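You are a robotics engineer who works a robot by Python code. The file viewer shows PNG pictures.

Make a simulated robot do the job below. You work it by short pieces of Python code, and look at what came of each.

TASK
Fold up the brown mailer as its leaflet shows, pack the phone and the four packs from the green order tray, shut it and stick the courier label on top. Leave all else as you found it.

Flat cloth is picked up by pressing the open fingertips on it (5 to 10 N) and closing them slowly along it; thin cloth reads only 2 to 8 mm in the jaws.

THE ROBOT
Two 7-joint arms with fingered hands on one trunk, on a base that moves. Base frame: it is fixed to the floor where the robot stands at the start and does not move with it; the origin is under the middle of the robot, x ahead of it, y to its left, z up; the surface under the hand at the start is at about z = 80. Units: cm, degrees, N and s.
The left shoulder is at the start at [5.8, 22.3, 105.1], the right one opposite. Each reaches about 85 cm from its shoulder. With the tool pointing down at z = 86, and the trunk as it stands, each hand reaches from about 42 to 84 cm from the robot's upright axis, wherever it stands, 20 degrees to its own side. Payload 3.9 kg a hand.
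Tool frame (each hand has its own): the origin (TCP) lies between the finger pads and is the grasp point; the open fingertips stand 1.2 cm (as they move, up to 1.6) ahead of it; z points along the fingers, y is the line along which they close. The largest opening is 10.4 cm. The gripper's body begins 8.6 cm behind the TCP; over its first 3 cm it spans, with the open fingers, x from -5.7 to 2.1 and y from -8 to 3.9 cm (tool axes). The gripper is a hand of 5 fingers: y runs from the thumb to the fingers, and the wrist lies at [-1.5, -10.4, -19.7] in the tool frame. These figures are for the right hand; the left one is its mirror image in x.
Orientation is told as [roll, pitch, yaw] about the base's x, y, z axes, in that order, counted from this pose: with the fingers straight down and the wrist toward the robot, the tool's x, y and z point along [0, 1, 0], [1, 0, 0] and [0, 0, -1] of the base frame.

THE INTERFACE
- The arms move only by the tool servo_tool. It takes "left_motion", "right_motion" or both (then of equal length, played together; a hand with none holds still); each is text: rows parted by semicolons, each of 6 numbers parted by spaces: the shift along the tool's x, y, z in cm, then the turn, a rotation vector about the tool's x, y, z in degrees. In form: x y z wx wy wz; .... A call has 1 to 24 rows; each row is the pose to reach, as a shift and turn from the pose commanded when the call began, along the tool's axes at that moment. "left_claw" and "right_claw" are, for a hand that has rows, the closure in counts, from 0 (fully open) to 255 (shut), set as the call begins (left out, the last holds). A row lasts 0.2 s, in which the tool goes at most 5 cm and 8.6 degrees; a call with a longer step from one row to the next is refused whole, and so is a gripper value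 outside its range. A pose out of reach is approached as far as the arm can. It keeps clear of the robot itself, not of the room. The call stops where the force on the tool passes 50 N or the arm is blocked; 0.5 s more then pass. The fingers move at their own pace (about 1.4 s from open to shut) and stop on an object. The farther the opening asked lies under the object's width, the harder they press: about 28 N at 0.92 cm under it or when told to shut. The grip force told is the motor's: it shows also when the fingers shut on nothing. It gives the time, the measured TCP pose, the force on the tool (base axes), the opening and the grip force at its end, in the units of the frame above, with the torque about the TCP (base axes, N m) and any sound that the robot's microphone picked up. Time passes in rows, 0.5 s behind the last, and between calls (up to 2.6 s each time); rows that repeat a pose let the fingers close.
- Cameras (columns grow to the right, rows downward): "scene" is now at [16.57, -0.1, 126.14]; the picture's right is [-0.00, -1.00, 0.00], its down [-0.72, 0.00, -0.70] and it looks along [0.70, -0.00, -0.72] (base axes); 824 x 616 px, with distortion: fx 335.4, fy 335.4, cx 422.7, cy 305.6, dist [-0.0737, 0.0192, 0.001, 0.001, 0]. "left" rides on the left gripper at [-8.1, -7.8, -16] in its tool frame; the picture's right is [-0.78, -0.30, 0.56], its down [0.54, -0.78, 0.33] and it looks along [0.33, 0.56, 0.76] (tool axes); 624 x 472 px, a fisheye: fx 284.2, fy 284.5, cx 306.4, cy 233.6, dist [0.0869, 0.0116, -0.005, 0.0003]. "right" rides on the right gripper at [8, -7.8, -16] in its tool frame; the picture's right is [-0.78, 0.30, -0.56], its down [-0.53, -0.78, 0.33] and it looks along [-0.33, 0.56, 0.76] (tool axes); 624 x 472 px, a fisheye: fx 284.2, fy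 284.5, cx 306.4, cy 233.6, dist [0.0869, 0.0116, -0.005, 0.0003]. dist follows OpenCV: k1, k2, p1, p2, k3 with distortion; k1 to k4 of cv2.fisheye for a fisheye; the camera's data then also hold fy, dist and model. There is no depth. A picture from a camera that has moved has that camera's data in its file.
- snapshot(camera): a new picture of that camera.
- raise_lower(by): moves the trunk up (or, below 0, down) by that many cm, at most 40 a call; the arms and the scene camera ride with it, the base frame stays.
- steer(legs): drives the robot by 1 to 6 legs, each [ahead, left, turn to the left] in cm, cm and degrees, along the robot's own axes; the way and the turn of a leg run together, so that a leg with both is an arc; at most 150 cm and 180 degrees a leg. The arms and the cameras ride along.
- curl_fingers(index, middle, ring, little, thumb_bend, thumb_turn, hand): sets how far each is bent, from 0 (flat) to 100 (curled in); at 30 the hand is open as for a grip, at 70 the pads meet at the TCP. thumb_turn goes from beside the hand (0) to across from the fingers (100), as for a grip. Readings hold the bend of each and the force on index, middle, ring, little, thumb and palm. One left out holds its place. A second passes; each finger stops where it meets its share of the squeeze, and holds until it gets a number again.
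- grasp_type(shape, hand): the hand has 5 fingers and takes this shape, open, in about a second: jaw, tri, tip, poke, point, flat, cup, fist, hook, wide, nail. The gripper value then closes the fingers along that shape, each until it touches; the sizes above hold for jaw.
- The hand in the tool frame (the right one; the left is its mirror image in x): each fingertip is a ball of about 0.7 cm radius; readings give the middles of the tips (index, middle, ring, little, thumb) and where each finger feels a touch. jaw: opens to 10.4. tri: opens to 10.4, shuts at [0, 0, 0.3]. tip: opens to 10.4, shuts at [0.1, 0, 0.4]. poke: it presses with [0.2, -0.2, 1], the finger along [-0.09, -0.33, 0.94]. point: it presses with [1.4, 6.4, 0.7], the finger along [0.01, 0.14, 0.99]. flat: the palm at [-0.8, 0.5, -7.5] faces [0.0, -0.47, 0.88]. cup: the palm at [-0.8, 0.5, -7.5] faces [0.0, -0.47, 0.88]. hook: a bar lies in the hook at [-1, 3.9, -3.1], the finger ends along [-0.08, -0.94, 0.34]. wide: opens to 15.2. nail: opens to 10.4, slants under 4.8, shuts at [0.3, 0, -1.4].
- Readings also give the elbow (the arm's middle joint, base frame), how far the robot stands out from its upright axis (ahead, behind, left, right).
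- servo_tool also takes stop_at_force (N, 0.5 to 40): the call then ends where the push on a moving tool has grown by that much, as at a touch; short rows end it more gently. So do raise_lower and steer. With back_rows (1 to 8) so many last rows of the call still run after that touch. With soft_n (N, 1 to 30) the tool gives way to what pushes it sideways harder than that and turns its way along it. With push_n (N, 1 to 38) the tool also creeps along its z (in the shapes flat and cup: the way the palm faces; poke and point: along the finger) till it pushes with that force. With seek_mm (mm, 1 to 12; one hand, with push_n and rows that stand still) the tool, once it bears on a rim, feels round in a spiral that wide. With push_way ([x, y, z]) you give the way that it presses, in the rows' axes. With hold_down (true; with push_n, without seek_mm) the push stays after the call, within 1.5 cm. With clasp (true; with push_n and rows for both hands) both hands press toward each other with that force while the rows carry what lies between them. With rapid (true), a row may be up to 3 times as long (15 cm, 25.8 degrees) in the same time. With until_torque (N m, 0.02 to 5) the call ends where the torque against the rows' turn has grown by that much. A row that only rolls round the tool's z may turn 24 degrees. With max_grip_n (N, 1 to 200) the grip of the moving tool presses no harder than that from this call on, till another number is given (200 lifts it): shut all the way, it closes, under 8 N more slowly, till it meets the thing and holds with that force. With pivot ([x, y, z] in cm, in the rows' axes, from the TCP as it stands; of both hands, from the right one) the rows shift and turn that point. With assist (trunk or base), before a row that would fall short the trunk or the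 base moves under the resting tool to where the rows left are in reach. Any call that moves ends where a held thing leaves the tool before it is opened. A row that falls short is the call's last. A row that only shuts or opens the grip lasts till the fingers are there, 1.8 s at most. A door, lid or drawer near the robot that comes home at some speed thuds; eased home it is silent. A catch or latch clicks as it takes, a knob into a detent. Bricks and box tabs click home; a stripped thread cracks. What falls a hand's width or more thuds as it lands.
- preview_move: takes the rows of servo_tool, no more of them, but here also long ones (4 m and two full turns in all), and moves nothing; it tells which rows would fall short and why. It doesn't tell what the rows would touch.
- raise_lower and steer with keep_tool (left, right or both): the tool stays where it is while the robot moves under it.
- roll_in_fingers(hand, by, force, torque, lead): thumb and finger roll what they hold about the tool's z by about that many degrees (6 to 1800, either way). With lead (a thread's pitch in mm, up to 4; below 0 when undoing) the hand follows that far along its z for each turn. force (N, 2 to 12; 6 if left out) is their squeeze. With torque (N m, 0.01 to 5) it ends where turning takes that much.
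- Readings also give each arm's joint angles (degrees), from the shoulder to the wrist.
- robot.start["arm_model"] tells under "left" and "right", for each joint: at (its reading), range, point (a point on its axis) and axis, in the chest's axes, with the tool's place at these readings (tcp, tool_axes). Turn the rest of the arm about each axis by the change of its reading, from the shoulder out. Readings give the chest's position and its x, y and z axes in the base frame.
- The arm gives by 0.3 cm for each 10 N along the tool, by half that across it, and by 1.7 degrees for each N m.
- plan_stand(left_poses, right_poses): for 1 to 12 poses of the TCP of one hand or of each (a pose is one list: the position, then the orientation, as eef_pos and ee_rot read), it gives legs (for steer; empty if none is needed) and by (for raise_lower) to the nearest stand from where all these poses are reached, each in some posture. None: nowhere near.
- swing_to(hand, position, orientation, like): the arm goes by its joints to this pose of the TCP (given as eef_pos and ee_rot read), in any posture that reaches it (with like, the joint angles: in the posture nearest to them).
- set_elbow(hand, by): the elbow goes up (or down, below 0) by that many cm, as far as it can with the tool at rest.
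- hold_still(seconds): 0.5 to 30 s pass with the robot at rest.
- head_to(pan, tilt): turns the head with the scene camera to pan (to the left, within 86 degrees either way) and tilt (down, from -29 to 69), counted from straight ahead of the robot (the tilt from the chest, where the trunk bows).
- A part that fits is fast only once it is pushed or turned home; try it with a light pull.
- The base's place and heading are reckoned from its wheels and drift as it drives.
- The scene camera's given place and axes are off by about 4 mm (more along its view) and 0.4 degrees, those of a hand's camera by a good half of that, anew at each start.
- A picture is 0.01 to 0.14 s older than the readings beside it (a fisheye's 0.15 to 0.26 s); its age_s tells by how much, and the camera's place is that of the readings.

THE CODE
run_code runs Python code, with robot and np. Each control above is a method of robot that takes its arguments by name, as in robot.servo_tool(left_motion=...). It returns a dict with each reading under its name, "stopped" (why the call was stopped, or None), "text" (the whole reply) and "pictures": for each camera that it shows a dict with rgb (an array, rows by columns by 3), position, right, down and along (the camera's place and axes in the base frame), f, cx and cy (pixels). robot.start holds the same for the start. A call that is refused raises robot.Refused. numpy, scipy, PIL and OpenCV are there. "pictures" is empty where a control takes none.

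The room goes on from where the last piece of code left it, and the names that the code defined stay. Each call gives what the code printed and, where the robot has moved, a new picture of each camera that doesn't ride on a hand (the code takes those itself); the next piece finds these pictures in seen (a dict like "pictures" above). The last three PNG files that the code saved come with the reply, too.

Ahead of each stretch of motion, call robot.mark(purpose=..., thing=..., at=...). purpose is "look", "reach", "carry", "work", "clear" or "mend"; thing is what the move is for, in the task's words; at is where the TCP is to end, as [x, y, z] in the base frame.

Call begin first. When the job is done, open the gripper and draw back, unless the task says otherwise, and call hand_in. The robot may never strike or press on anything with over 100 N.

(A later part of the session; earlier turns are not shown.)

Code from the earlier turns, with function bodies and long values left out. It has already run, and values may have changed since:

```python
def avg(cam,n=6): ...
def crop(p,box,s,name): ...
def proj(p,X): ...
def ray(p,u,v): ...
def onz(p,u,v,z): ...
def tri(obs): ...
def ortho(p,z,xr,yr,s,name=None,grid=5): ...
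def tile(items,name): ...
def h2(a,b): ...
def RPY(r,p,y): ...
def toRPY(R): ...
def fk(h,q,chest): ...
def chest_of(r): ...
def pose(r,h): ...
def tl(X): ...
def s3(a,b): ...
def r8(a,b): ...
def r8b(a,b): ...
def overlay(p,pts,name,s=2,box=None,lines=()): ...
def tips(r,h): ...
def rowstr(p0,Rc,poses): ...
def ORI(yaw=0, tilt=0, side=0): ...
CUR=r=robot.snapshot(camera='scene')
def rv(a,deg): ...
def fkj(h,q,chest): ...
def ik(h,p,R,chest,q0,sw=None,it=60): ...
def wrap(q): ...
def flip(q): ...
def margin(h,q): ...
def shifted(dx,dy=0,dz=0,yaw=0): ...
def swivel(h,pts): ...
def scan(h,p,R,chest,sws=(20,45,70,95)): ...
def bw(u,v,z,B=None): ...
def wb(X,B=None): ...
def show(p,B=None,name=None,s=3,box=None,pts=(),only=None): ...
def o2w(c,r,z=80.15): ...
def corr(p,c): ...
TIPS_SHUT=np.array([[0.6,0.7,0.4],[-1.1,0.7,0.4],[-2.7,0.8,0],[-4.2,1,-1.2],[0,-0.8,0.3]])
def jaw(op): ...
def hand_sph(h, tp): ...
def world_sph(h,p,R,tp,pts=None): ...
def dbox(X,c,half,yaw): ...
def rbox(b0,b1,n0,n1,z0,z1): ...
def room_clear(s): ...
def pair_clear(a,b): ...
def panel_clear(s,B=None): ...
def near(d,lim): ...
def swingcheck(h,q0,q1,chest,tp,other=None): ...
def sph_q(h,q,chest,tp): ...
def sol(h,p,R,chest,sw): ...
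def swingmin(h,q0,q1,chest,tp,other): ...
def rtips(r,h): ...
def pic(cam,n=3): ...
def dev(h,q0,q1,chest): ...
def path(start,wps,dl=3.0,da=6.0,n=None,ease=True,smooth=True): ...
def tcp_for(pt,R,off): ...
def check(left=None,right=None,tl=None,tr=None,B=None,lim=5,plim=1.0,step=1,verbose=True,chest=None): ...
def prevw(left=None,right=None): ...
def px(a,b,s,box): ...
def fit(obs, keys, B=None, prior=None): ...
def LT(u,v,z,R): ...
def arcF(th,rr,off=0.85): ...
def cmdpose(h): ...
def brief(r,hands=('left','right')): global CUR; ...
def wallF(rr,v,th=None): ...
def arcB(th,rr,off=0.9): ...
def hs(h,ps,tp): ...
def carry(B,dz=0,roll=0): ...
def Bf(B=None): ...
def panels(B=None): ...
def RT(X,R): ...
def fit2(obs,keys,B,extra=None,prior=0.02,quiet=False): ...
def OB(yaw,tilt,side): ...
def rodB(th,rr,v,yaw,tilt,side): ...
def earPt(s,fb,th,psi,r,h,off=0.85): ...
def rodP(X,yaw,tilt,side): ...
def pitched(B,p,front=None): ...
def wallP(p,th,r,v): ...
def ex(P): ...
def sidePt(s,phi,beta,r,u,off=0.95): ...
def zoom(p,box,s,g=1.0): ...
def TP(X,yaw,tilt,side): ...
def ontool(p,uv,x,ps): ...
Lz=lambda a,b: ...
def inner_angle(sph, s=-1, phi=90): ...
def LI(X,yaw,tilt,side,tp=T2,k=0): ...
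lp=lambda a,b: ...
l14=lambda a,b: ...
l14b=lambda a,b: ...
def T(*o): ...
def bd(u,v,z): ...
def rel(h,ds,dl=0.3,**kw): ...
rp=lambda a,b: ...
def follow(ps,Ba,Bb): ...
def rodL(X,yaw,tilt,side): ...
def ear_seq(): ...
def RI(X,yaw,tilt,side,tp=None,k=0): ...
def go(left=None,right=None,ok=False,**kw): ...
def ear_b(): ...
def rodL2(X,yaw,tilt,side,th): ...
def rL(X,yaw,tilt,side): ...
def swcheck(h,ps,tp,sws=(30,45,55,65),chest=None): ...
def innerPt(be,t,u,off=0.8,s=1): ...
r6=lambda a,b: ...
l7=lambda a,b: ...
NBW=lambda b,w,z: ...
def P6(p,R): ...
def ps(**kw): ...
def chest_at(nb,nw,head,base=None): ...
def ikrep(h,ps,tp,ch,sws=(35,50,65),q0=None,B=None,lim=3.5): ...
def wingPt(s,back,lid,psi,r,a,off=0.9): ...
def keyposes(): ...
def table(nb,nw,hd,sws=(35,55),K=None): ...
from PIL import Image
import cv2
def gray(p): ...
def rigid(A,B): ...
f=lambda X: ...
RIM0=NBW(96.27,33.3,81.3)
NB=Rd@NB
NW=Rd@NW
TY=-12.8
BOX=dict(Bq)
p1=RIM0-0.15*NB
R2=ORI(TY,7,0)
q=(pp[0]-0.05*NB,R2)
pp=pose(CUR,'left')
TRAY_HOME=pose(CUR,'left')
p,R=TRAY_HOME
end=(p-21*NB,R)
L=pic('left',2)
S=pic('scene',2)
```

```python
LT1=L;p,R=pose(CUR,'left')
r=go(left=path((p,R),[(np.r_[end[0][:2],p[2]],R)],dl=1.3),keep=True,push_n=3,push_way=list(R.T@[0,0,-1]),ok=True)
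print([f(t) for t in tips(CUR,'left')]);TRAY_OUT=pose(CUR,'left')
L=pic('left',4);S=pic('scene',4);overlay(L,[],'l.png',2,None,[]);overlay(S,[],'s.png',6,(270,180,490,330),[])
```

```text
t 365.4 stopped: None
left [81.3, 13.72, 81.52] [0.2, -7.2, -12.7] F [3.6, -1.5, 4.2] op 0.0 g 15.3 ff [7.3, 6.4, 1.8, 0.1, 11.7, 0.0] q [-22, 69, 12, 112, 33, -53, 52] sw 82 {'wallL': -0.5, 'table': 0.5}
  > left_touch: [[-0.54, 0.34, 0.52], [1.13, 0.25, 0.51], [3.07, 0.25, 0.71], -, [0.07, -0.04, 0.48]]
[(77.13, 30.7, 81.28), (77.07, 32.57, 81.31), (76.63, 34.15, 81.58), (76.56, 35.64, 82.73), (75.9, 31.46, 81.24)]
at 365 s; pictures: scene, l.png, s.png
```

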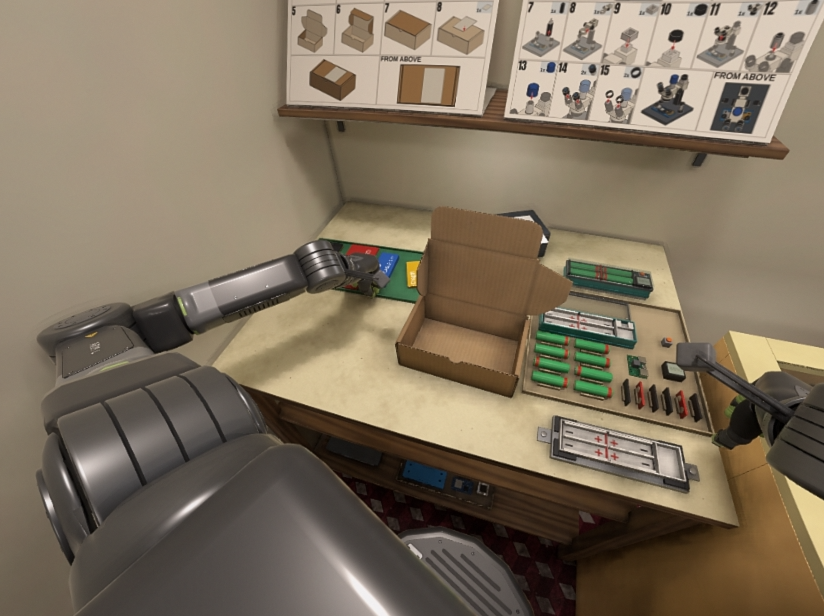

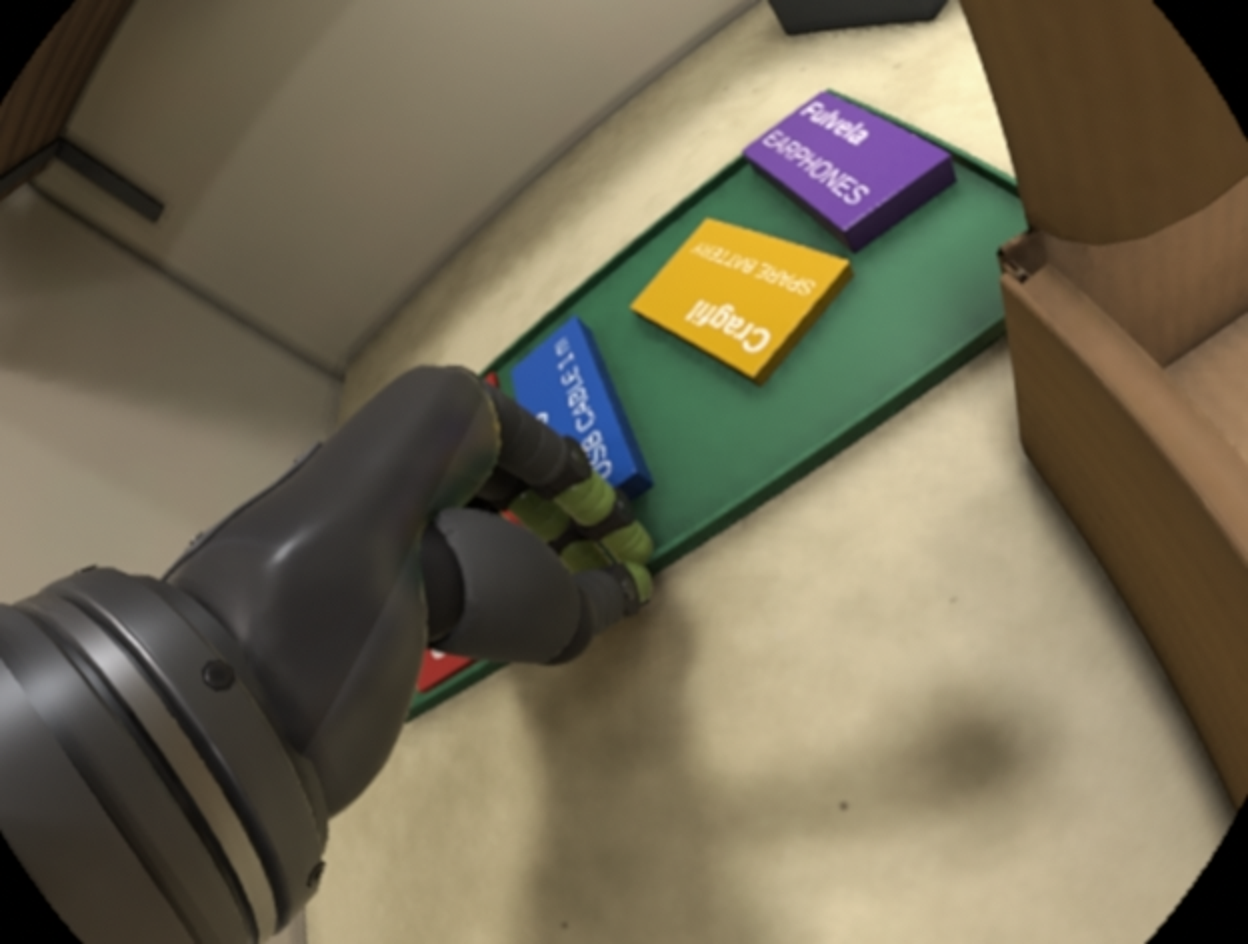

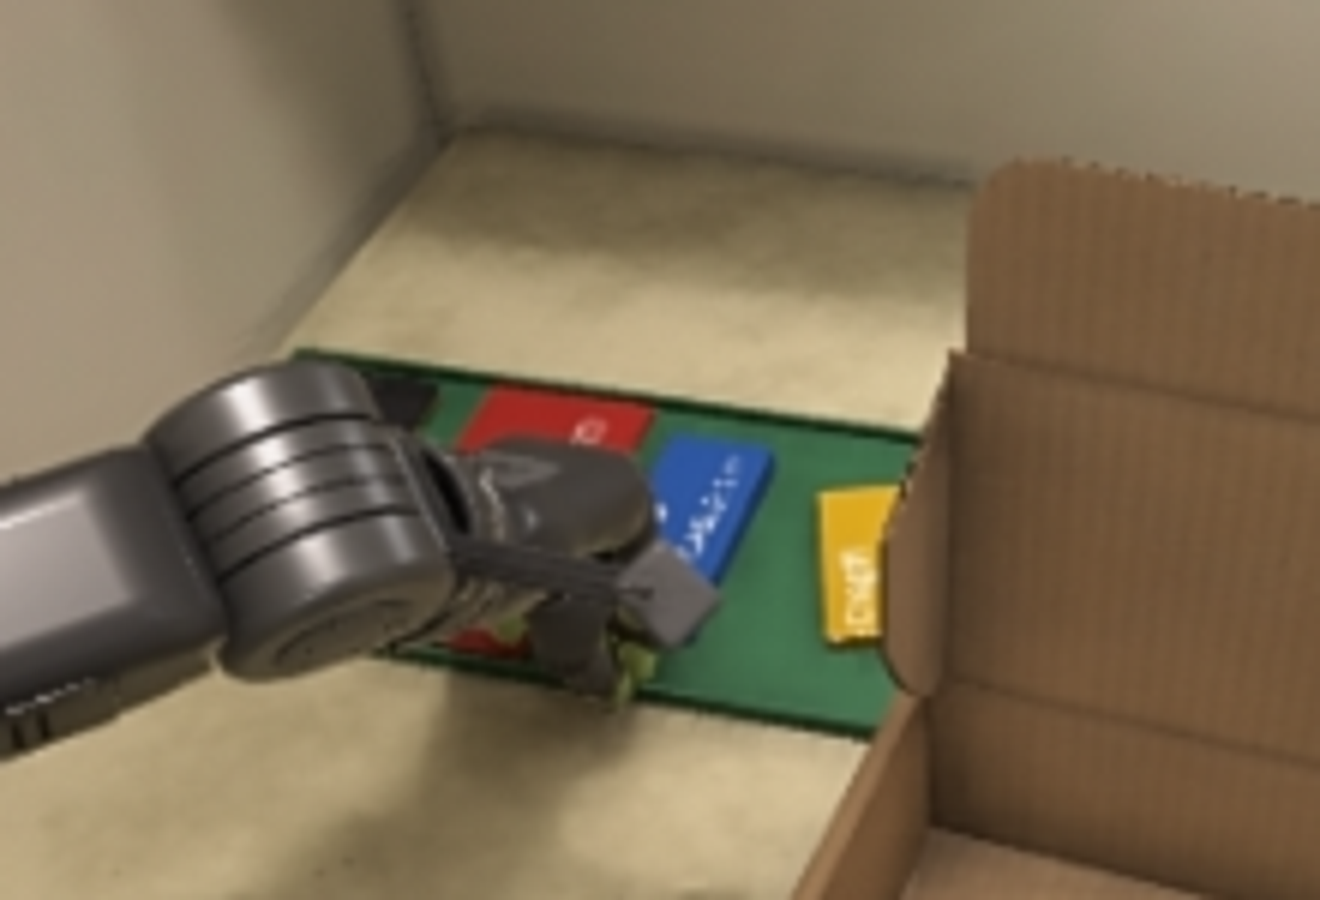

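```python
from PIL import ImageDraw
def orthoT(p,z,br,wr,s=30,name=None,grid=2,gamma=0.8,polys=(),pts=()):
    bs=np.arange(br[1],br[0],-1/s);ws=np.arange(wr[1],wr[0],-1/s);W,Bb=np.meshgrid(ws,bs)
    X=Bb.ravel()[:,None]*NB+W.ravel()[:,None]*NW+[0,0,z]
    uv=proj(p,X).astype(np.float32)
    im=cv2.remap(np.asarray(p['rgb']).astype(np.uint8),uv[:,0].reshape(W.shape),uv[:,1].reshape(W.shape),cv2.INTER_CUBIC)
    im=(255*(im/255.)**gamma).astype(np.uint8);I=Image.fromarray(im);D=ImageDraw.Draw(I)
    c=lambda b,w:((wr[1]-w)*s,(br[1]-b)*s)
    for b in np.arange(np.ceil(br[0]/grid)*grid,br[1],grid):
        D.text((2,c(b,0)[1]-5),f'{b:g}',fill=(255,255,0))
        for w in np.arange(np.ceil(wr[0]/grid)*grid,wr[1],grid):
            x,y=c(b,w);D.line([x-3,y,x+3,y],fill=(0,255,255));D.line([x,y-3,x,y+3],fill=(0,255,255))
    for w in np.arange(np.ceil(wr[0]/grid)*grid,wr[1],grid): D.text((c(0,w)[0]-5,2),f'{w:g}',fill=(255,255,0))
    for P in polys: D.line([c(q@NB,q@NW) for q in list(P)+[P[0]]],fill=(255,0,255))
    for q in pts:
        x,y=c(q@NB,q@NW);D.ellipse([x-.7*s,y-.7*s,x+.7*s,y+.7*s],outline=(255,255,255))
    if name: I.save(name)
    return I
LT2=L;ST2=S
orthoT(L,81.2,(74,96),(10,38),40,'l.png');orthoT(S,81.0,(74,96),(20,58),36,'s.png')
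for nm,uv,z in [('purple top',(827,92),82.3),('purple top',(950,156),82.3),('purple top',(843,233),82.3),('purple top',(746,151),82.3),('purple bot',(855,251),80.35),('purple bot',(957,181),80.35),('yellow top',(708,219),81.1),('yellow top',(850,260),81.1),('yellow top',(757,376),81.1),('yellow top',(633,307),81.1),('yellow bot',(759,385),80.35),('blue top',(577,318),81.7),('blue top',(511,372),81.7),('blue top',(641,468),81.7),('blue bot',(653,485),80.35)]:
    print(nm,f(onz(L,uv[0]/2,uv[1]/2,z)))
```

```text
purple top (91.49, 13.83, 82.3)
purple top (82.71, 13.74, 82.3)
purple top (82.58, 18.68, 82.3)
purple top (91.42, 18.64, 82.3)
purple bot (83.56, 18.27, 80.35)
purple bot (83.53, 13.25, 80.35)
yellow top (90.5, 22.02, 81.1)
yellow top (82.5, 18.88, 81.1)
yellow top (80.35, 24.15, 81.1)
yellow top (88.39, 27.24, 81.1)
yellow bot (80.62, 24.32, 80.35)
blue top (89.74, 29.87, 81.7)
blue top (89.75, 34.38, 81.7)
blue top (79.3, 29.3, 81.7)
blue bot (79.44, 29.63, 80.35)
at 365 s; pictures: l.png, s.png
```

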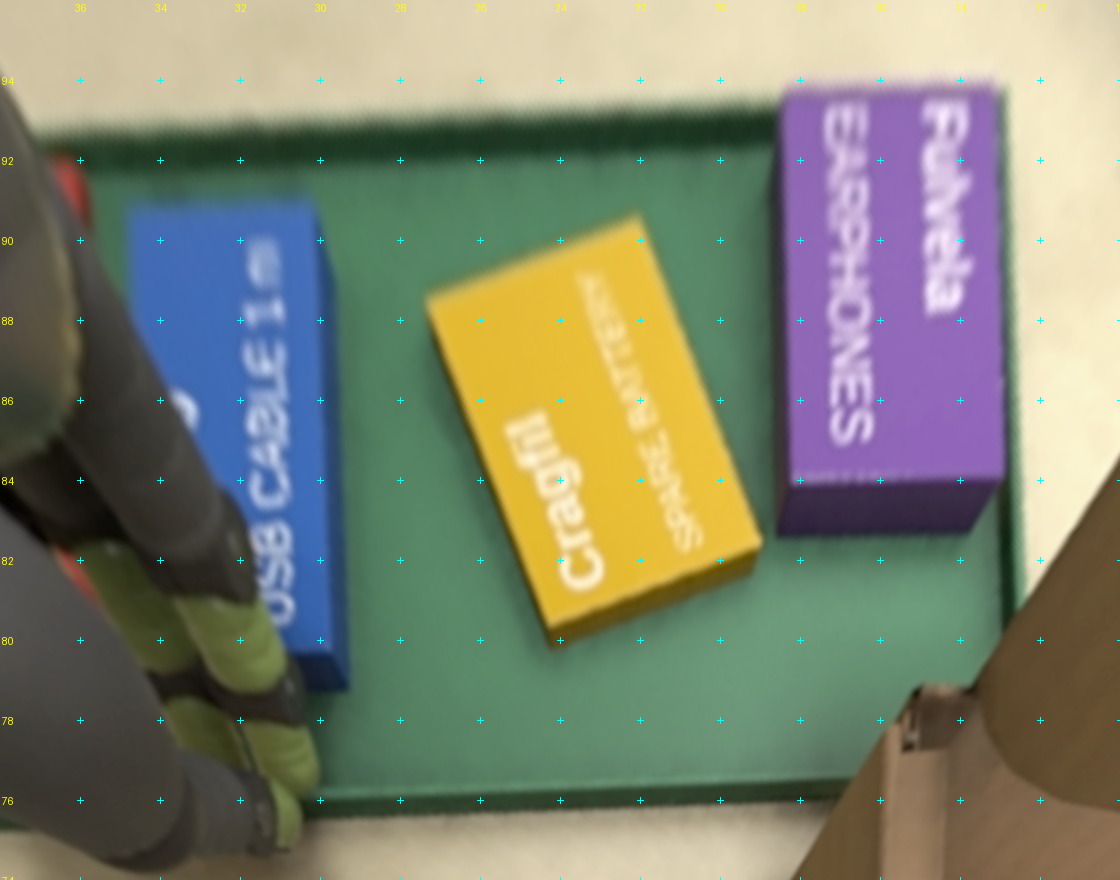

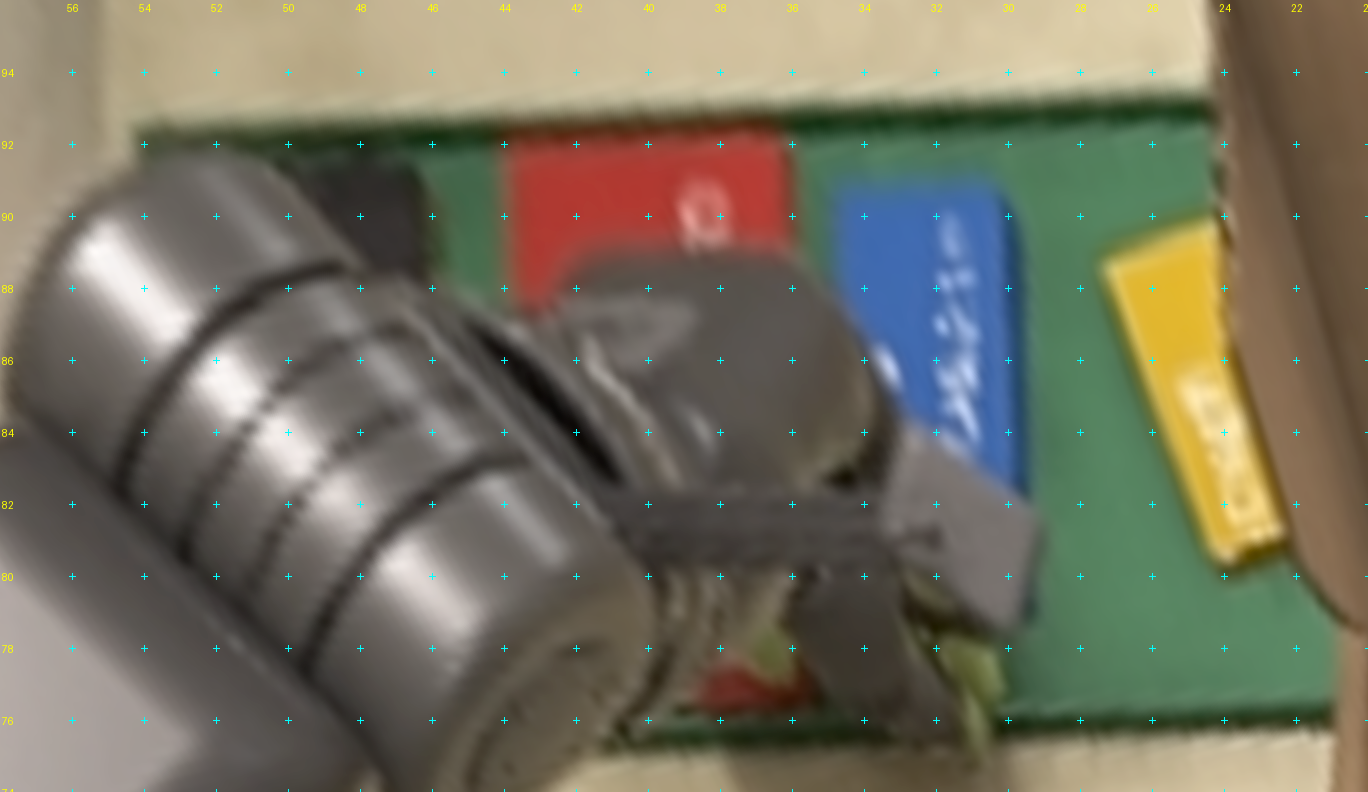

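```python
def PT(b,w,z,yaw,tilt=0,side=0): return (NBW(b,w,z),ORI(TY+yaw,tilt,side))
def sim(ps,tp,sws=(55,85),h='left',B=None,step=1,lim=2.5,plim=1.5,ch=None):
    ch=ch or chest_of(CUR);q={s:np.array(CUR[h+'_joint angles'],float) for s in sws}
    for i,p_ in enumerate(ps):
        o='';t=tp[i] if isinstance(tp,list) else tp
        for s in sws:
            q[s],e,pts=ik(h,p_[0],p_[1],ch,q[s],s,it=100);sp=world_sph(h,*p_,t,pts);m=margin(h,q[s]);d=near(room_clear(sp),lim);d.pop('table',None)
            o+=f" | {s}: {'FAIL%.1f '%e if e>.3 else ''}J{m.argmin()+1}:{m.min():.0f} {d if d else ''}"
        if i%step==0 or i==len(ps)-1: print(i,tuple(round(x,1) for x in f(p_[0])),f'd{np.linalg.norm(pts[5]-pts[1]):.0f}',o,near(panel_clear(sp,B or BOX),plim) or '',q[sws[-1]].round().astype(int).tolist())
p0=pose(CUR,'left')
La=[p0]*2+path(p0,[(p0[0]+[0,0,2.2]+0.3*NB,p0[1]),PT(81,37,85.3,35,4,-1),PT(84,46,85.3,78,0,-2),PT(84,49.2,84.2,92,0,-2)],dl=2.5,da=6.5)
print(len(La));sim(La,jaw(7.6),step=2)
print('carry')
g=PT(84,49.2,81.4,92,0,-2);pl=TP((0,0,1.4),0,0,-2)
Lc=path(g,[PT(84,49,84,92,0,-2),PT(78,38,87.5,55,3,-2),PT(68,28,90,15,9,-2),TP((-1.8,17,10),0,11,-2),TP((-1.8,4,10),0,11,-2),TP((-0.6,0.5,8.5),0,7,-2),TP((0,0,4),0,1,-2),pl],dl=3,da=6.5)
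print(len(Lc));sim(Lc,jaw(7),step=2)
```

```text
21
0 (76.3, 31.4, 81.5) d39  | 55: J4:32  | 85: J4:32 {'wallL': -0.7}  [-22, 71, 11, 112, 33, -52, 55]
2 (76.4, 31.4, 83.1) d38  | 55: J4:31  | 85: J4:31 {'wallL': -0.9}  [-24, 72, 14, 113, 35, -53, 54]
4 (77.0, 31.6, 84.2) d38  | 55: J4:31  | 85: J4:31 {'wallL': -0.8}  [-20, 74, 12, 113, 35, -58, 60]
6 (78.2, 32.9, 84.8) d39  | 55: J4:33  | 85: J4:33 {'wallL': -0.3}  [-10, 76, 3, 111, 34, -64, 68]
8 (80.0, 35.3, 85.2) d41  | 55: J6:33  | 85: J4:39 {'wallL': 0.4}  [4, 77, -9, 105, 35, -70, 75]
10 (81.5, 37.9, 85.3) d44  | 55: J6:27  | 85: J6:38 {'wallL': 1.4}  [21, 77, -25, 99, 36, -77, 83]
12 (82.7, 40.7, 85.3) d47  | 55: J6:22  | 85: J6:33   [36, 75, -38, 91, 38, -82, 91]
14 (83.6, 43.4, 85.3) d50  | 55: J6:19  | 85: J6:29   [47, 74, -48, 82, 40, -86, 97]
16 (84.0, 45.7, 85.3) d53  | 55: J6:16  | 85: J6:26   [54, 72, -54, 74, 43, -89, 101]
18 (84.1, 47.6, 84.9) d55  | 55: J6:15  | 85: J6:24   [58, 70, -58, 67, 43, -91, 105]
20 (84.0, 49.2, 84.2) d56  | 55: J6:15 {'wallL': 2.2} | 85: J6:23 {'wallL': 2.2}  [60, 68, -60, 61, 44, -92, 107]
carry
29
0 (84.0, 49.1, 83.2) d57  | 55: J6:16 {'wallL': 2.4} | 85: J6:24 {'wallL': 2.4}  [58, 67, -59, 60, 43, -91, 108]
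2 (83.8, 48.4, 84.8) d55  | 55: J6:15  | 85: J6:24   [57, 70, -57, 66, 43, -91, 105]
4 (82.9, 46.3, 85.8) d52  | 55: J6:14  | 85: J6:23   [51, 73, -51, 77, 42, -92, 103]
6 (81.1, 42.9, 86.6) d48  | 55: J6:13  | 85: J6:23   [41, 76, -42, 89, 40, -92, 102]
8 (78.7, 38.9, 87.3) d43  | 55: J6:12  | 85: J6:23 {'wallL': 1.4}  [27, 78, -29, 102, 39, -92, 99]
10 (75.8, 35.4, 88.3) d38  | 55: J6:13  | 85: J6:26 {'wallL': 0.1}  [4, 79, -7, 114, 36, -89, 95]
12 (72.0, 31.8, 89.3) d32  | 55: J6:16  | 85: J4:17 {'wallL': -1.1}  [-23, 78, 18, 127, 33, -86, 90]
14 (68.5, 28.5, 90.0) d27  | 55: J4:7  | 85: J4:7 {'wallL': -2.0}  [-41, 75, 34, 137, 30, -80, 82]
16 (66.4, 26.5, 90.0) d25  | 55: J4:3  | 85: J4:3 {'wallL': -2.7}  [-52, 70, 44, 141, 29, -69, 71]
18 (65.0, 23.4, 90.0) d23  | 55: J4:-0  | 85: J4:-0 {'wallL': -2.5}  [-49, 71, 39, 144, 28, -67, 69]
20 (64.5, 17.3, 90.0) d22  | 55: J4:-3  | 85: J4:-3 {'wallL': 0.1} {'front': (1.0, 28), 'wingL': (-0.2, 9), 'pL': (1.3, 28), 'iL': (1.4, 28)} [1, 78, -14, 147, 23, -80, 82]
22 (65.0, 12.1, 90.0) d23  | 55: J4:-0  | 85: J4:-0  {'front': (1.1, 28), 'wingL': (0.2, 24)} [53, 72, -66, 144, 24, -89, 90]
24 (66.0, 8.8, 88.3) d27  | 55: J4:7  | 85: J4:7  {'front': (0.8, 28)} [65, 64, -78, 137, 28, -89, 92]
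26 (66.5, 8.3, 84.7) d30  | 55: J4:12  | 85: J4:12  {'front': (0.9, 31), 'back': (1.2, 9), 'lid': (1.3, 16)} [61, 63, -78, 132, 30, -85, 91]
28 (66.5, 8.3, 81.4) d31  | 55: J4:16  | 85: J4:16  {'base': (0.0, 7), 'front': (0.9, 32), 'back': (0.9, 9)} [57, 61, -78, 128, 27, -82, 91]
at 365 s; pictures: none, as the robot has not moved
```

```python
x_,y_,h_=CUR['robot x, y, heading'];b0=np.array([x_,y_,0]);print(f(b0))
print([tuple(np.round(wb(p),1)) for p in panels(BOX)['wingL']])
g=PT(84,49.2,81.4,92,0,-2);pl=TP((0,0,1.4),0,0,-2)
Wc=[PT(84,49,84,92,0,-2),PT(79,40,92,62,3,-2),PT(71,30,99.5,25,4,-2),TP((0,13,21),3,4,-2),TP((0,4,20.5),0,4,-2),TP((0,0.2,16),0,3,-2),TP((0,0,8),0,1,-2),pl]
Lc=path(g,Wc,dl=3.2,da=6.5);print(len(Lc))
for db,dw in [(0.5,-3.3)]:
    ch=chest_at(b0@NB+db,b0@NW+dw,h_);print('shoulder',f(fkj('left',np.array(CUR['left_joint angles']),ch)[2][1]))
    sim(Lc,jaw(7),sws=(65,90),step=2,ch=ch)
    for k,p_,op in [('red',PT(84.3,39.6,81.4,92,0,-2),8),('blue',PT(84,31.85,81.6,-87,0,-7),5.5),('yellow',PT(85.4,23.07,81.4,-69,0,-2),6.5),('purple',PT(87.2,15.85,81.8,-91,0,-7),6)]:
        print(k,ikrep('left',p_,jaw(op),ch,(45,70),q0=[58,67,-59,60,43,-91,108] if k=='red' else [45,50,-20,50,40,-75,-60],B=BOX))
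```

```text
(18.71, 1.12, 0.0)
[(np.float64(6.9), np.float64(9.8), np.float64(7.6)), (np.float64(4.7), np.float64(9.6), np.float64(8.6)), (np.float64(2.9), np.float64(9.5), np.float64(10.5)), (np.float64(1.5), np.float64(9.4), np.float64(13.3)), (np.float64(2.0), np.float64(9.4), np.float64(17.6)), (np.float64(8.3), np.float64(9.7), np.float64(18.9))]
30
shoulder (30.27, 17.66, 114.64)
0 (84.0, 49.1, 83.2) d57  | 65: J6:21 {'wallL': 2.5} | 90: J6:29 {'wallL': 2.5}  [61, 70, -65, 57, 47, -86, 106]
2 (83.8, 48.3, 85.8) d55  | 65: J6:19  | 90: J6:27   [63, 74, -65, 65, 47, -88, 103]
4 (82.6, 46.0, 88.1) d52  | 65: J6:16  | 90: J6:26   [59, 79, -61, 77, 47, -89, 102]
6 (80.6, 42.5, 90.3) d47  | 65: J6:14  | 90: J6:25   [51, 83, -52, 91, 46, -90, 100]
8 (78.4, 39.1, 92.8) d42  | 65: J6:12  | 90: J6:25   [16, 88, -16, 103, 47, -90, 97]
10 (75.6, 35.8, 95.8) d37  | 65: J6:12  | 90: J1:-22 {'wallL': 1.8}  [-88, 86, 92, 115, 50, -88, 91]
12 (72.6, 32.3, 98.5) d33  | 65: J6:14  | 90: J1:-36 {'wallL': 0.9}  [-102, 80, 110, 124, 54, -84, 83]
14 (69.9, 28.1, 100.0) d29  | 65: J4:12 {'wallL': 2.5} | 90: J1:-40 {'wallL': 0.5}  [-106, 77, 116, 132, 59, -79, 76]
16 (67.7, 23.1, 100.9) d27  | 65: J4:7  | 90: J1:-44 {'wallL': 0.6}  [-110, 77, 123, 137, 64, -74, 69]
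18 (66.8, 17.0, 100.9) d25  | 65: J4:4  | 90: J1:-87 {'wallL': 2.4}  [-153, 85, 167, 140, 63, -78, 74]
20 (66.7, 11.2, 100.0) d25  | 65: J4:4  | 90: J1:-179   [-245, 79, 257, 140, 59, -84, 83]
22 (66.5, 8.5, 95.3) d26  | 65: J4:5  | 90: J1:-201   [-267, 73, 270, 139, 50, -86, 88]
24 (66.5, 8.3, 90.7) d27  | 65: J4:6  | 90: J1:-215   [-281, 72, 274, 138, 42, -84, 89]
26 (66.5, 8.3, 86.6) d28  | 65: J4:9  | 90: J1:-226  {'front': (1.1, 29), 'back': (1.4, 15), 'lid': (1.3, 9)} [-292, 71, 278, 135, 35, -81, 90]
28 (66.5, 8.3, 83.1) d29  | 65: J4:12  | 90: J1:-234  {'front': (0.9, 32), 'back': (1.0, 9), 'lid': (1.3, 17)} [-300, 69, 280, 132, 29, -78, 91]
29 (66.5, 8.3, 81.4) d30  | 65: J4:13  | 90: J1:-237  {'base': (0.0, 7), 'front': (0.9, 32), 'back': (0.9, 9)} [-303, 68, 280, 131, 27, -77, 91]
red 
    sw45 [38, 47, -10, 65, 6, -105, 96] m10 d55 {}
    sw70 [47, 58, -38, 65, 30, -100, 109] m15 d55 {}
blue 
    sw45 FAIL17.9 [67, 37, 56, 19, -6, -108, -110] m7 d63 {}
    sw70 FAIL0.4 [77, 42, 108, 7, -65, -98, -113] m5 d63 {}
yellow 
    sw45 [41, 49, -10, 56, 78, -83, -64] m32 d57 {}
    sw70 [49, 59, -38, 56, 100, -71, -64] m44 d57 {}
purple 
    sw45 [73, 34, -35, 13, 80, -92, -94] m11 d63 {'shelf': 2.6, 'lid': (1.4, 56), 'flap': (0.7, 56), 'wingL': (1.8, 56)}
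    sw70 [76, 35, -61, 13, 105, -89, -94] m11 d63 {'shelf': 2.6, 'lid': (1.7, 56), 'flap': (0.9, 56)}
at 365 s; pictures: none, as the robot has not moved
```

```python
robot.mark(purpose='reach',thing='phone',at=NBW(84,49.2,81.4).round(1).tolist())
r=robot.steer(legs=[[1.45,-2.95,0]],keep_tool='left');brief(r)
x_,y_,h_=CUR['robot x, y, heading'];print(f(np.array([x_,y_,0])),h_,'shoulder',f(fkj('left',np.array(CUR['left_joint angles']),chest_of(CUR))[2][1]))
p0=pose(CUR,'left')
La=[p0]*2+path(p0,[(p0[0]+[0,0,2.2]+0.3*NB,p0[1]),PT(81,37,85.3,35,4,-1),PT(84,46,85.3,78,0,-2),PT(84,49.2,84.2,92,0,-2)],dl=2.5,da=6.5)
sim(La,jaw(7.6),step=4)
print(robot.preview_move(left_motion=rowstr(*cmdpose('left'),La))['text'])
g=PT(84,49.2,81.4,92,0,-2);pl=TP((0,0,1.4),0,0,-2)
Wc=[g,PT(84,49,84,92,0,-2),PT(79,40,92,62,1,-2),PT(71.5,30,99.5,25,1,-2),TP((0.8,13,20.7),3,1,-2),TP((0.8,4,20.5),0,1,-2),TP((0.3,0.2,16),0,1,-2),TP((0,0,8),0,1,-2),pl]
print(robot.preview_move(left_motion=rowstr(*cmdpose('left'),[La[5],La[12],La[-1]]+Wc))['text'])
```

```text
t 366.6 stopped: None
left [81.3, 13.72, 81.57] [0.2, -7.0, -12.7] F [1.9, -0.3, 4.7] op 0.0 g 5.2 ff [2.8, 2.3, 3.3, 0.0, 4.2, 0.1] q [-30, 67, 22, 110, 37, -50, 46] sw 83 {'wallL': 2.2, 'table': 0.4}
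right [46.04, -42.39, 95.24] [-0.4, -7.1, -48.2] F [0.2, 0.8, 0.4] op 2.63 g 0.1 ff [0.0, 0.1, 0.0, 0.1, 0.0, 0.1] q [92, 40, -91, 130, 44, -98, 99] sw 90 {}
  > left_touch: [[-0.63, 0.3, 0.59], [1.12, 0.19, 0.6], [2.78, 0.27, 0.58], -, [0.1, 0.01, 0.58]]
(19.0, -2.21, 0.0) -35.5 shoulder (30.05, 17.67, 114.71)
0 (76.3, 31.4, 81.6) d40  | 55: J4:34  | 85: J4:34 {'wallL': 1.9}  [-31, 69, 22, 110, 37, -48, 48]
4 (77.0, 31.6, 84.2) d39  | 55: J4:33  | 85: J4:33 {'wallL': 1.8}  [-31, 72, 24, 111, 38, -54, 54]
8 (80.0, 35.3, 85.2) d42  | 55: J6:36  | 85: J4:40   [-11, 76, 7, 104, 36, -67, 71]
12 (82.7, 40.7, 85.3) d48  | 55: J6:25  | 85: J6:36   [25, 77, -27, 89, 38, -79, 87]
16 (84.0, 45.7, 85.3) d54  | 55: J6:20  | 85: J6:29   [49, 73, -49, 71, 42, -86, 97]
20 (84.0, 49.2, 84.2) d57  | 55: J6:19 {'wallL': 2.2} | 85: J6:26 {'wallL': 2.2}  [58, 69, -57, 57, 44, -89, 103]
every row is in reach
left fingertips at the last pose, as now bent (base frame): [[93.6, 30.0, 84.0], [91.9, 30.2, 84.0], [90.3, 30.2, 84.3], [88.7, 30.5, 85.4], [92.7, 28.7, 84.1]]
every row is in reach
left fingertips at the last pose, as now bent (base frame): [[67.3, -7.5, 81.1], [67.7, -5.8, 81.0], [67.8, -4.2, 81.4], [68.3, -2.6, 82.5], [66.2, -6.4, 81.2]]
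at 367 s; pictures: scene
```

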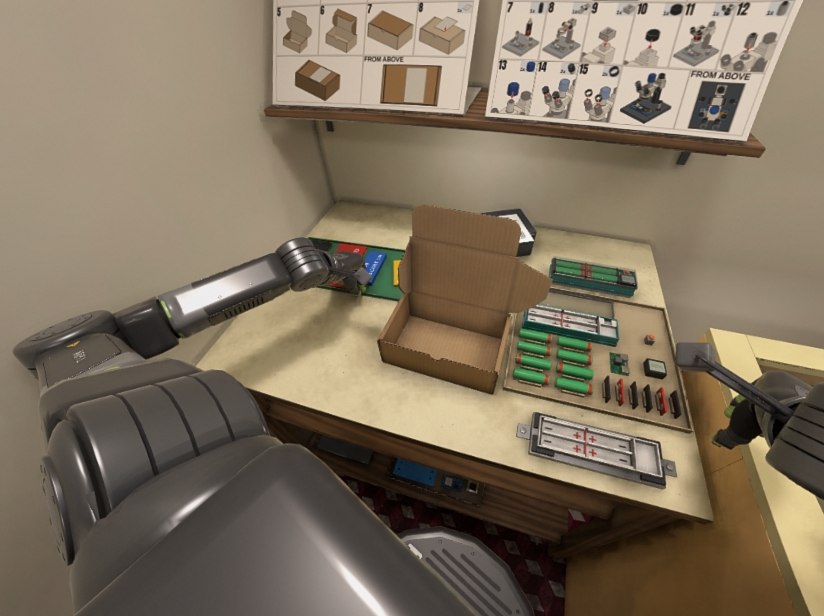

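```python
p0=pose(CUR,'left');TRAY_OUT=p0
robot.mark(purpose='clear',thing='green order tray',at=(p0[0]+[0,0,2.8]).round(1).tolist())
r=go(left=[p0]+path(p0,[(p0[0]+[0,0,2.8],p0[1])],n=3,ease=False),keep=True,prev=False,left_claw=222,ok=True)
p0=pose(CUR,'left')
La=path(p0,[PT(80.5,36.5,85.6,35,4,-1),PT(83.6,45,85.6,78,0,-2),PT(84,48.6,84.8,92,0,-2)],dl=2.5,da=6.5)
robot.mark(purpose='reach',thing='phone',at=NBW(84,49.2,81.4).round(1).tolist())
r=go(left=La,left_claw=66)
print(CUR['left_fingertips']);print([f(t) for t in tips(CUR,'left')])
L=pic('left',6);S=pic('scene',4);zoom(L,(0,0,624,472),2,0.7).save('l.png')
orthoT(L,81.1,(74,96),(32,58),40,'o.png',gamma=0.6,pts=tips(CUR,'left')[[0,1,2,4]]);orthoT(S,81.1,(74,96),(32,58),40,'s.png',gamma=0.6,pts=tips(CUR,'left')[[0,1,2,4]])
```

```text
t 370.4 stopped: None
left [81.29, 13.52, 84.24] [0.2, -7.0, -12.6] F [0.7, 0.7, 0.3] op 1.18 g 0.0 ff [0.0, 0.0, 0.0, 0.0, 0.0, 0.0] q [-32, 68, 27, 112, 41, -53, 44] sw 81 {'wallL': 1.8, 'table': 3.0}
t 374.3 stopped: None
left [92.66, 28.87, 84.89] [-1.8, 0.2, 78.9] F [-0.8, -0.8, -0.9] op 8.05 g 0.1 ff [0.1, 0.0, 0.0, 0.0, 0.0, 0.1] q [40, 59, -14, 60, 18, -98, 91] sw 56 {'wallL': 2.8}
[[-0.6, 4.5, 0.55], [1.12, 4.58, 0.41], [2.66, 4.69, 0.03], [4.21, 4.45, -1.36], [0.15, -4.68, 0.31]]
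[(84.48, 53.18, 84.34), (82.75, 53.21, 84.43), (81.2, 53.28, 84.76), (79.61, 53.0, 86.1), (83.99, 43.98, 84.59)]
at 374 s; pictures: scene, l.png, o.png, s.png
```

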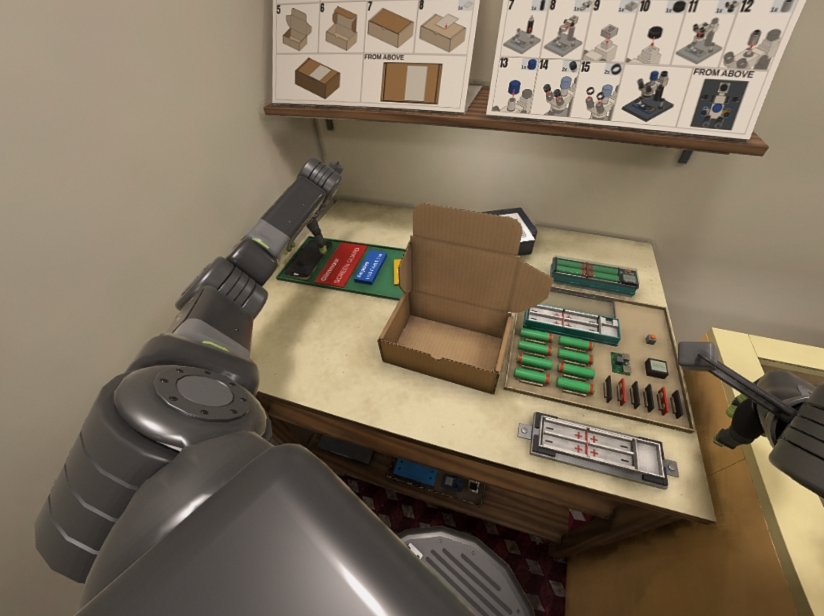

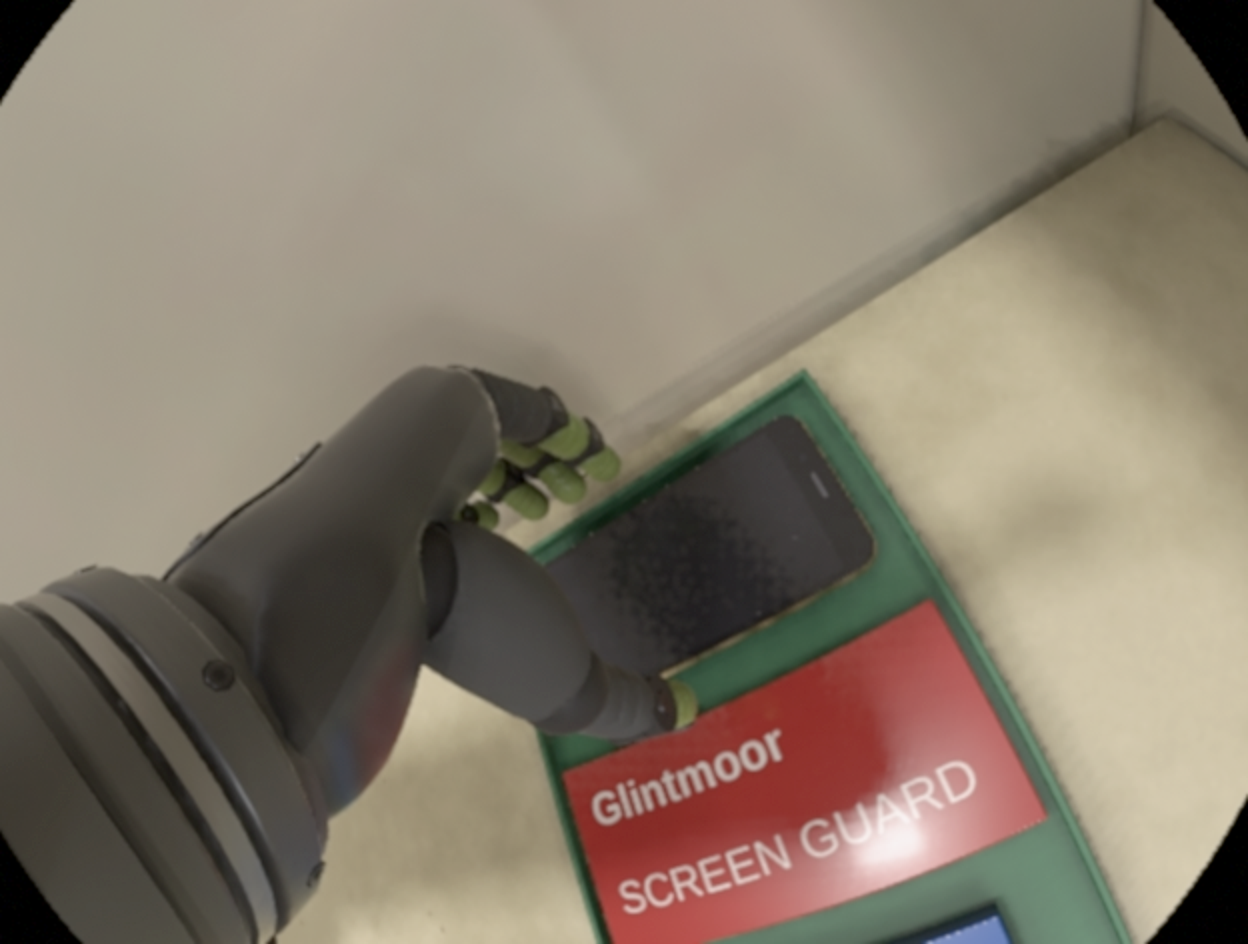

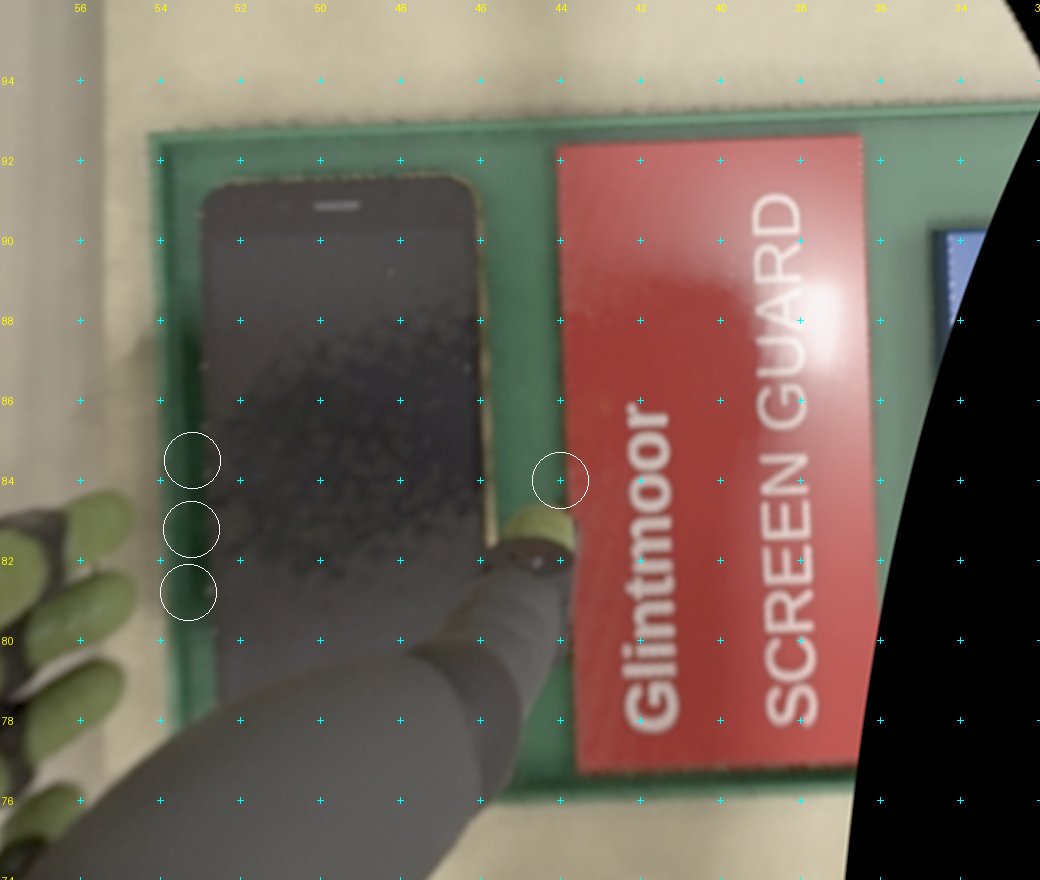

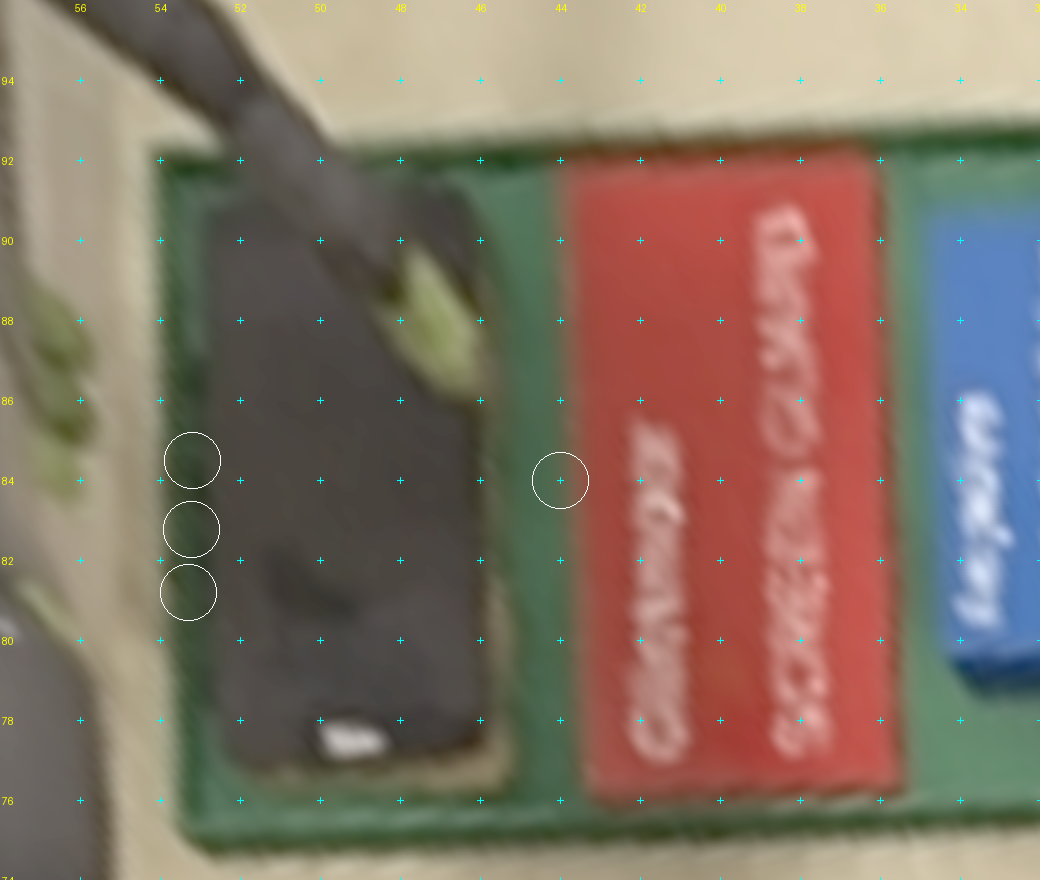

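```python
def DOWN(h='left'): return list(pose(CUR,h)[1].T@[0,0,-1])
def ft(h='left'): print([f(t) for t in tips(CUR,h)])
LPH=L
g=lambda z,dw=0:PT(84.65,49.03+dw,z,91.6,1.3,-4.5)
r=go(left=path(pose(CUR,'left'),[g(83.2)],n=4),left_claw=84);ft()
r=go(left=path(pose(CUR,'left'),[g(81.3)],n=8,ease=False),stop_at_force=2.0);ft()
L=pic('left',3);zoom(L,(200,160,480,400),5,0.6).save('l.png')
```

```text
t 376.2 stopped: None
left [93.57, 29.25, 83.18] [-4.7, -1.5, 79.2] F [-0.2, 0.7, 1.2] op 7.26 g 0.1 ff [0.0, 0.1, 0.0, 0.0, 0.0, 0.1] q [38, 58, -14, 59, 16, -94, 94] sw 56 {'wallL': 2.4, 'table': 2.0}
[(85.27, 53.44, 82.93), (83.61, 53.41, 82.78), (81.98, 53.32, 82.95), (80.24, 53.52, 84.24), (84.98, 45.13, 82.71)]
t 378.3 stopped: stopped in row 8 (left hand): the force on the tool changed by as much as was asked; the commanded pose now lies on the row's line, as far along as the tool got
left [93.36, 29.01, 81.88] [-4.7, -1.6, 78.8] F [0.2, 0.6, 0.4] op 7.28 g 0.1 ff [0.4, 0.8, 0.0, 0.0, 0.0, 0.1] q [37, 57, -14, 58, 16, -92, 94] sw 57 {'wallL': 2.7, 'table': 0.7}
  > left_touch: [-, [1.15, 3.86, 0.77], -, -, -]
[(85.15, 53.15, 81.64), (83.52, 53.23, 81.5), (81.86, 53.06, 81.66), (80.12, 53.27, 82.95), (84.81, 44.73, 81.43)]
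at 378 s; pictures: scene, l.png
```

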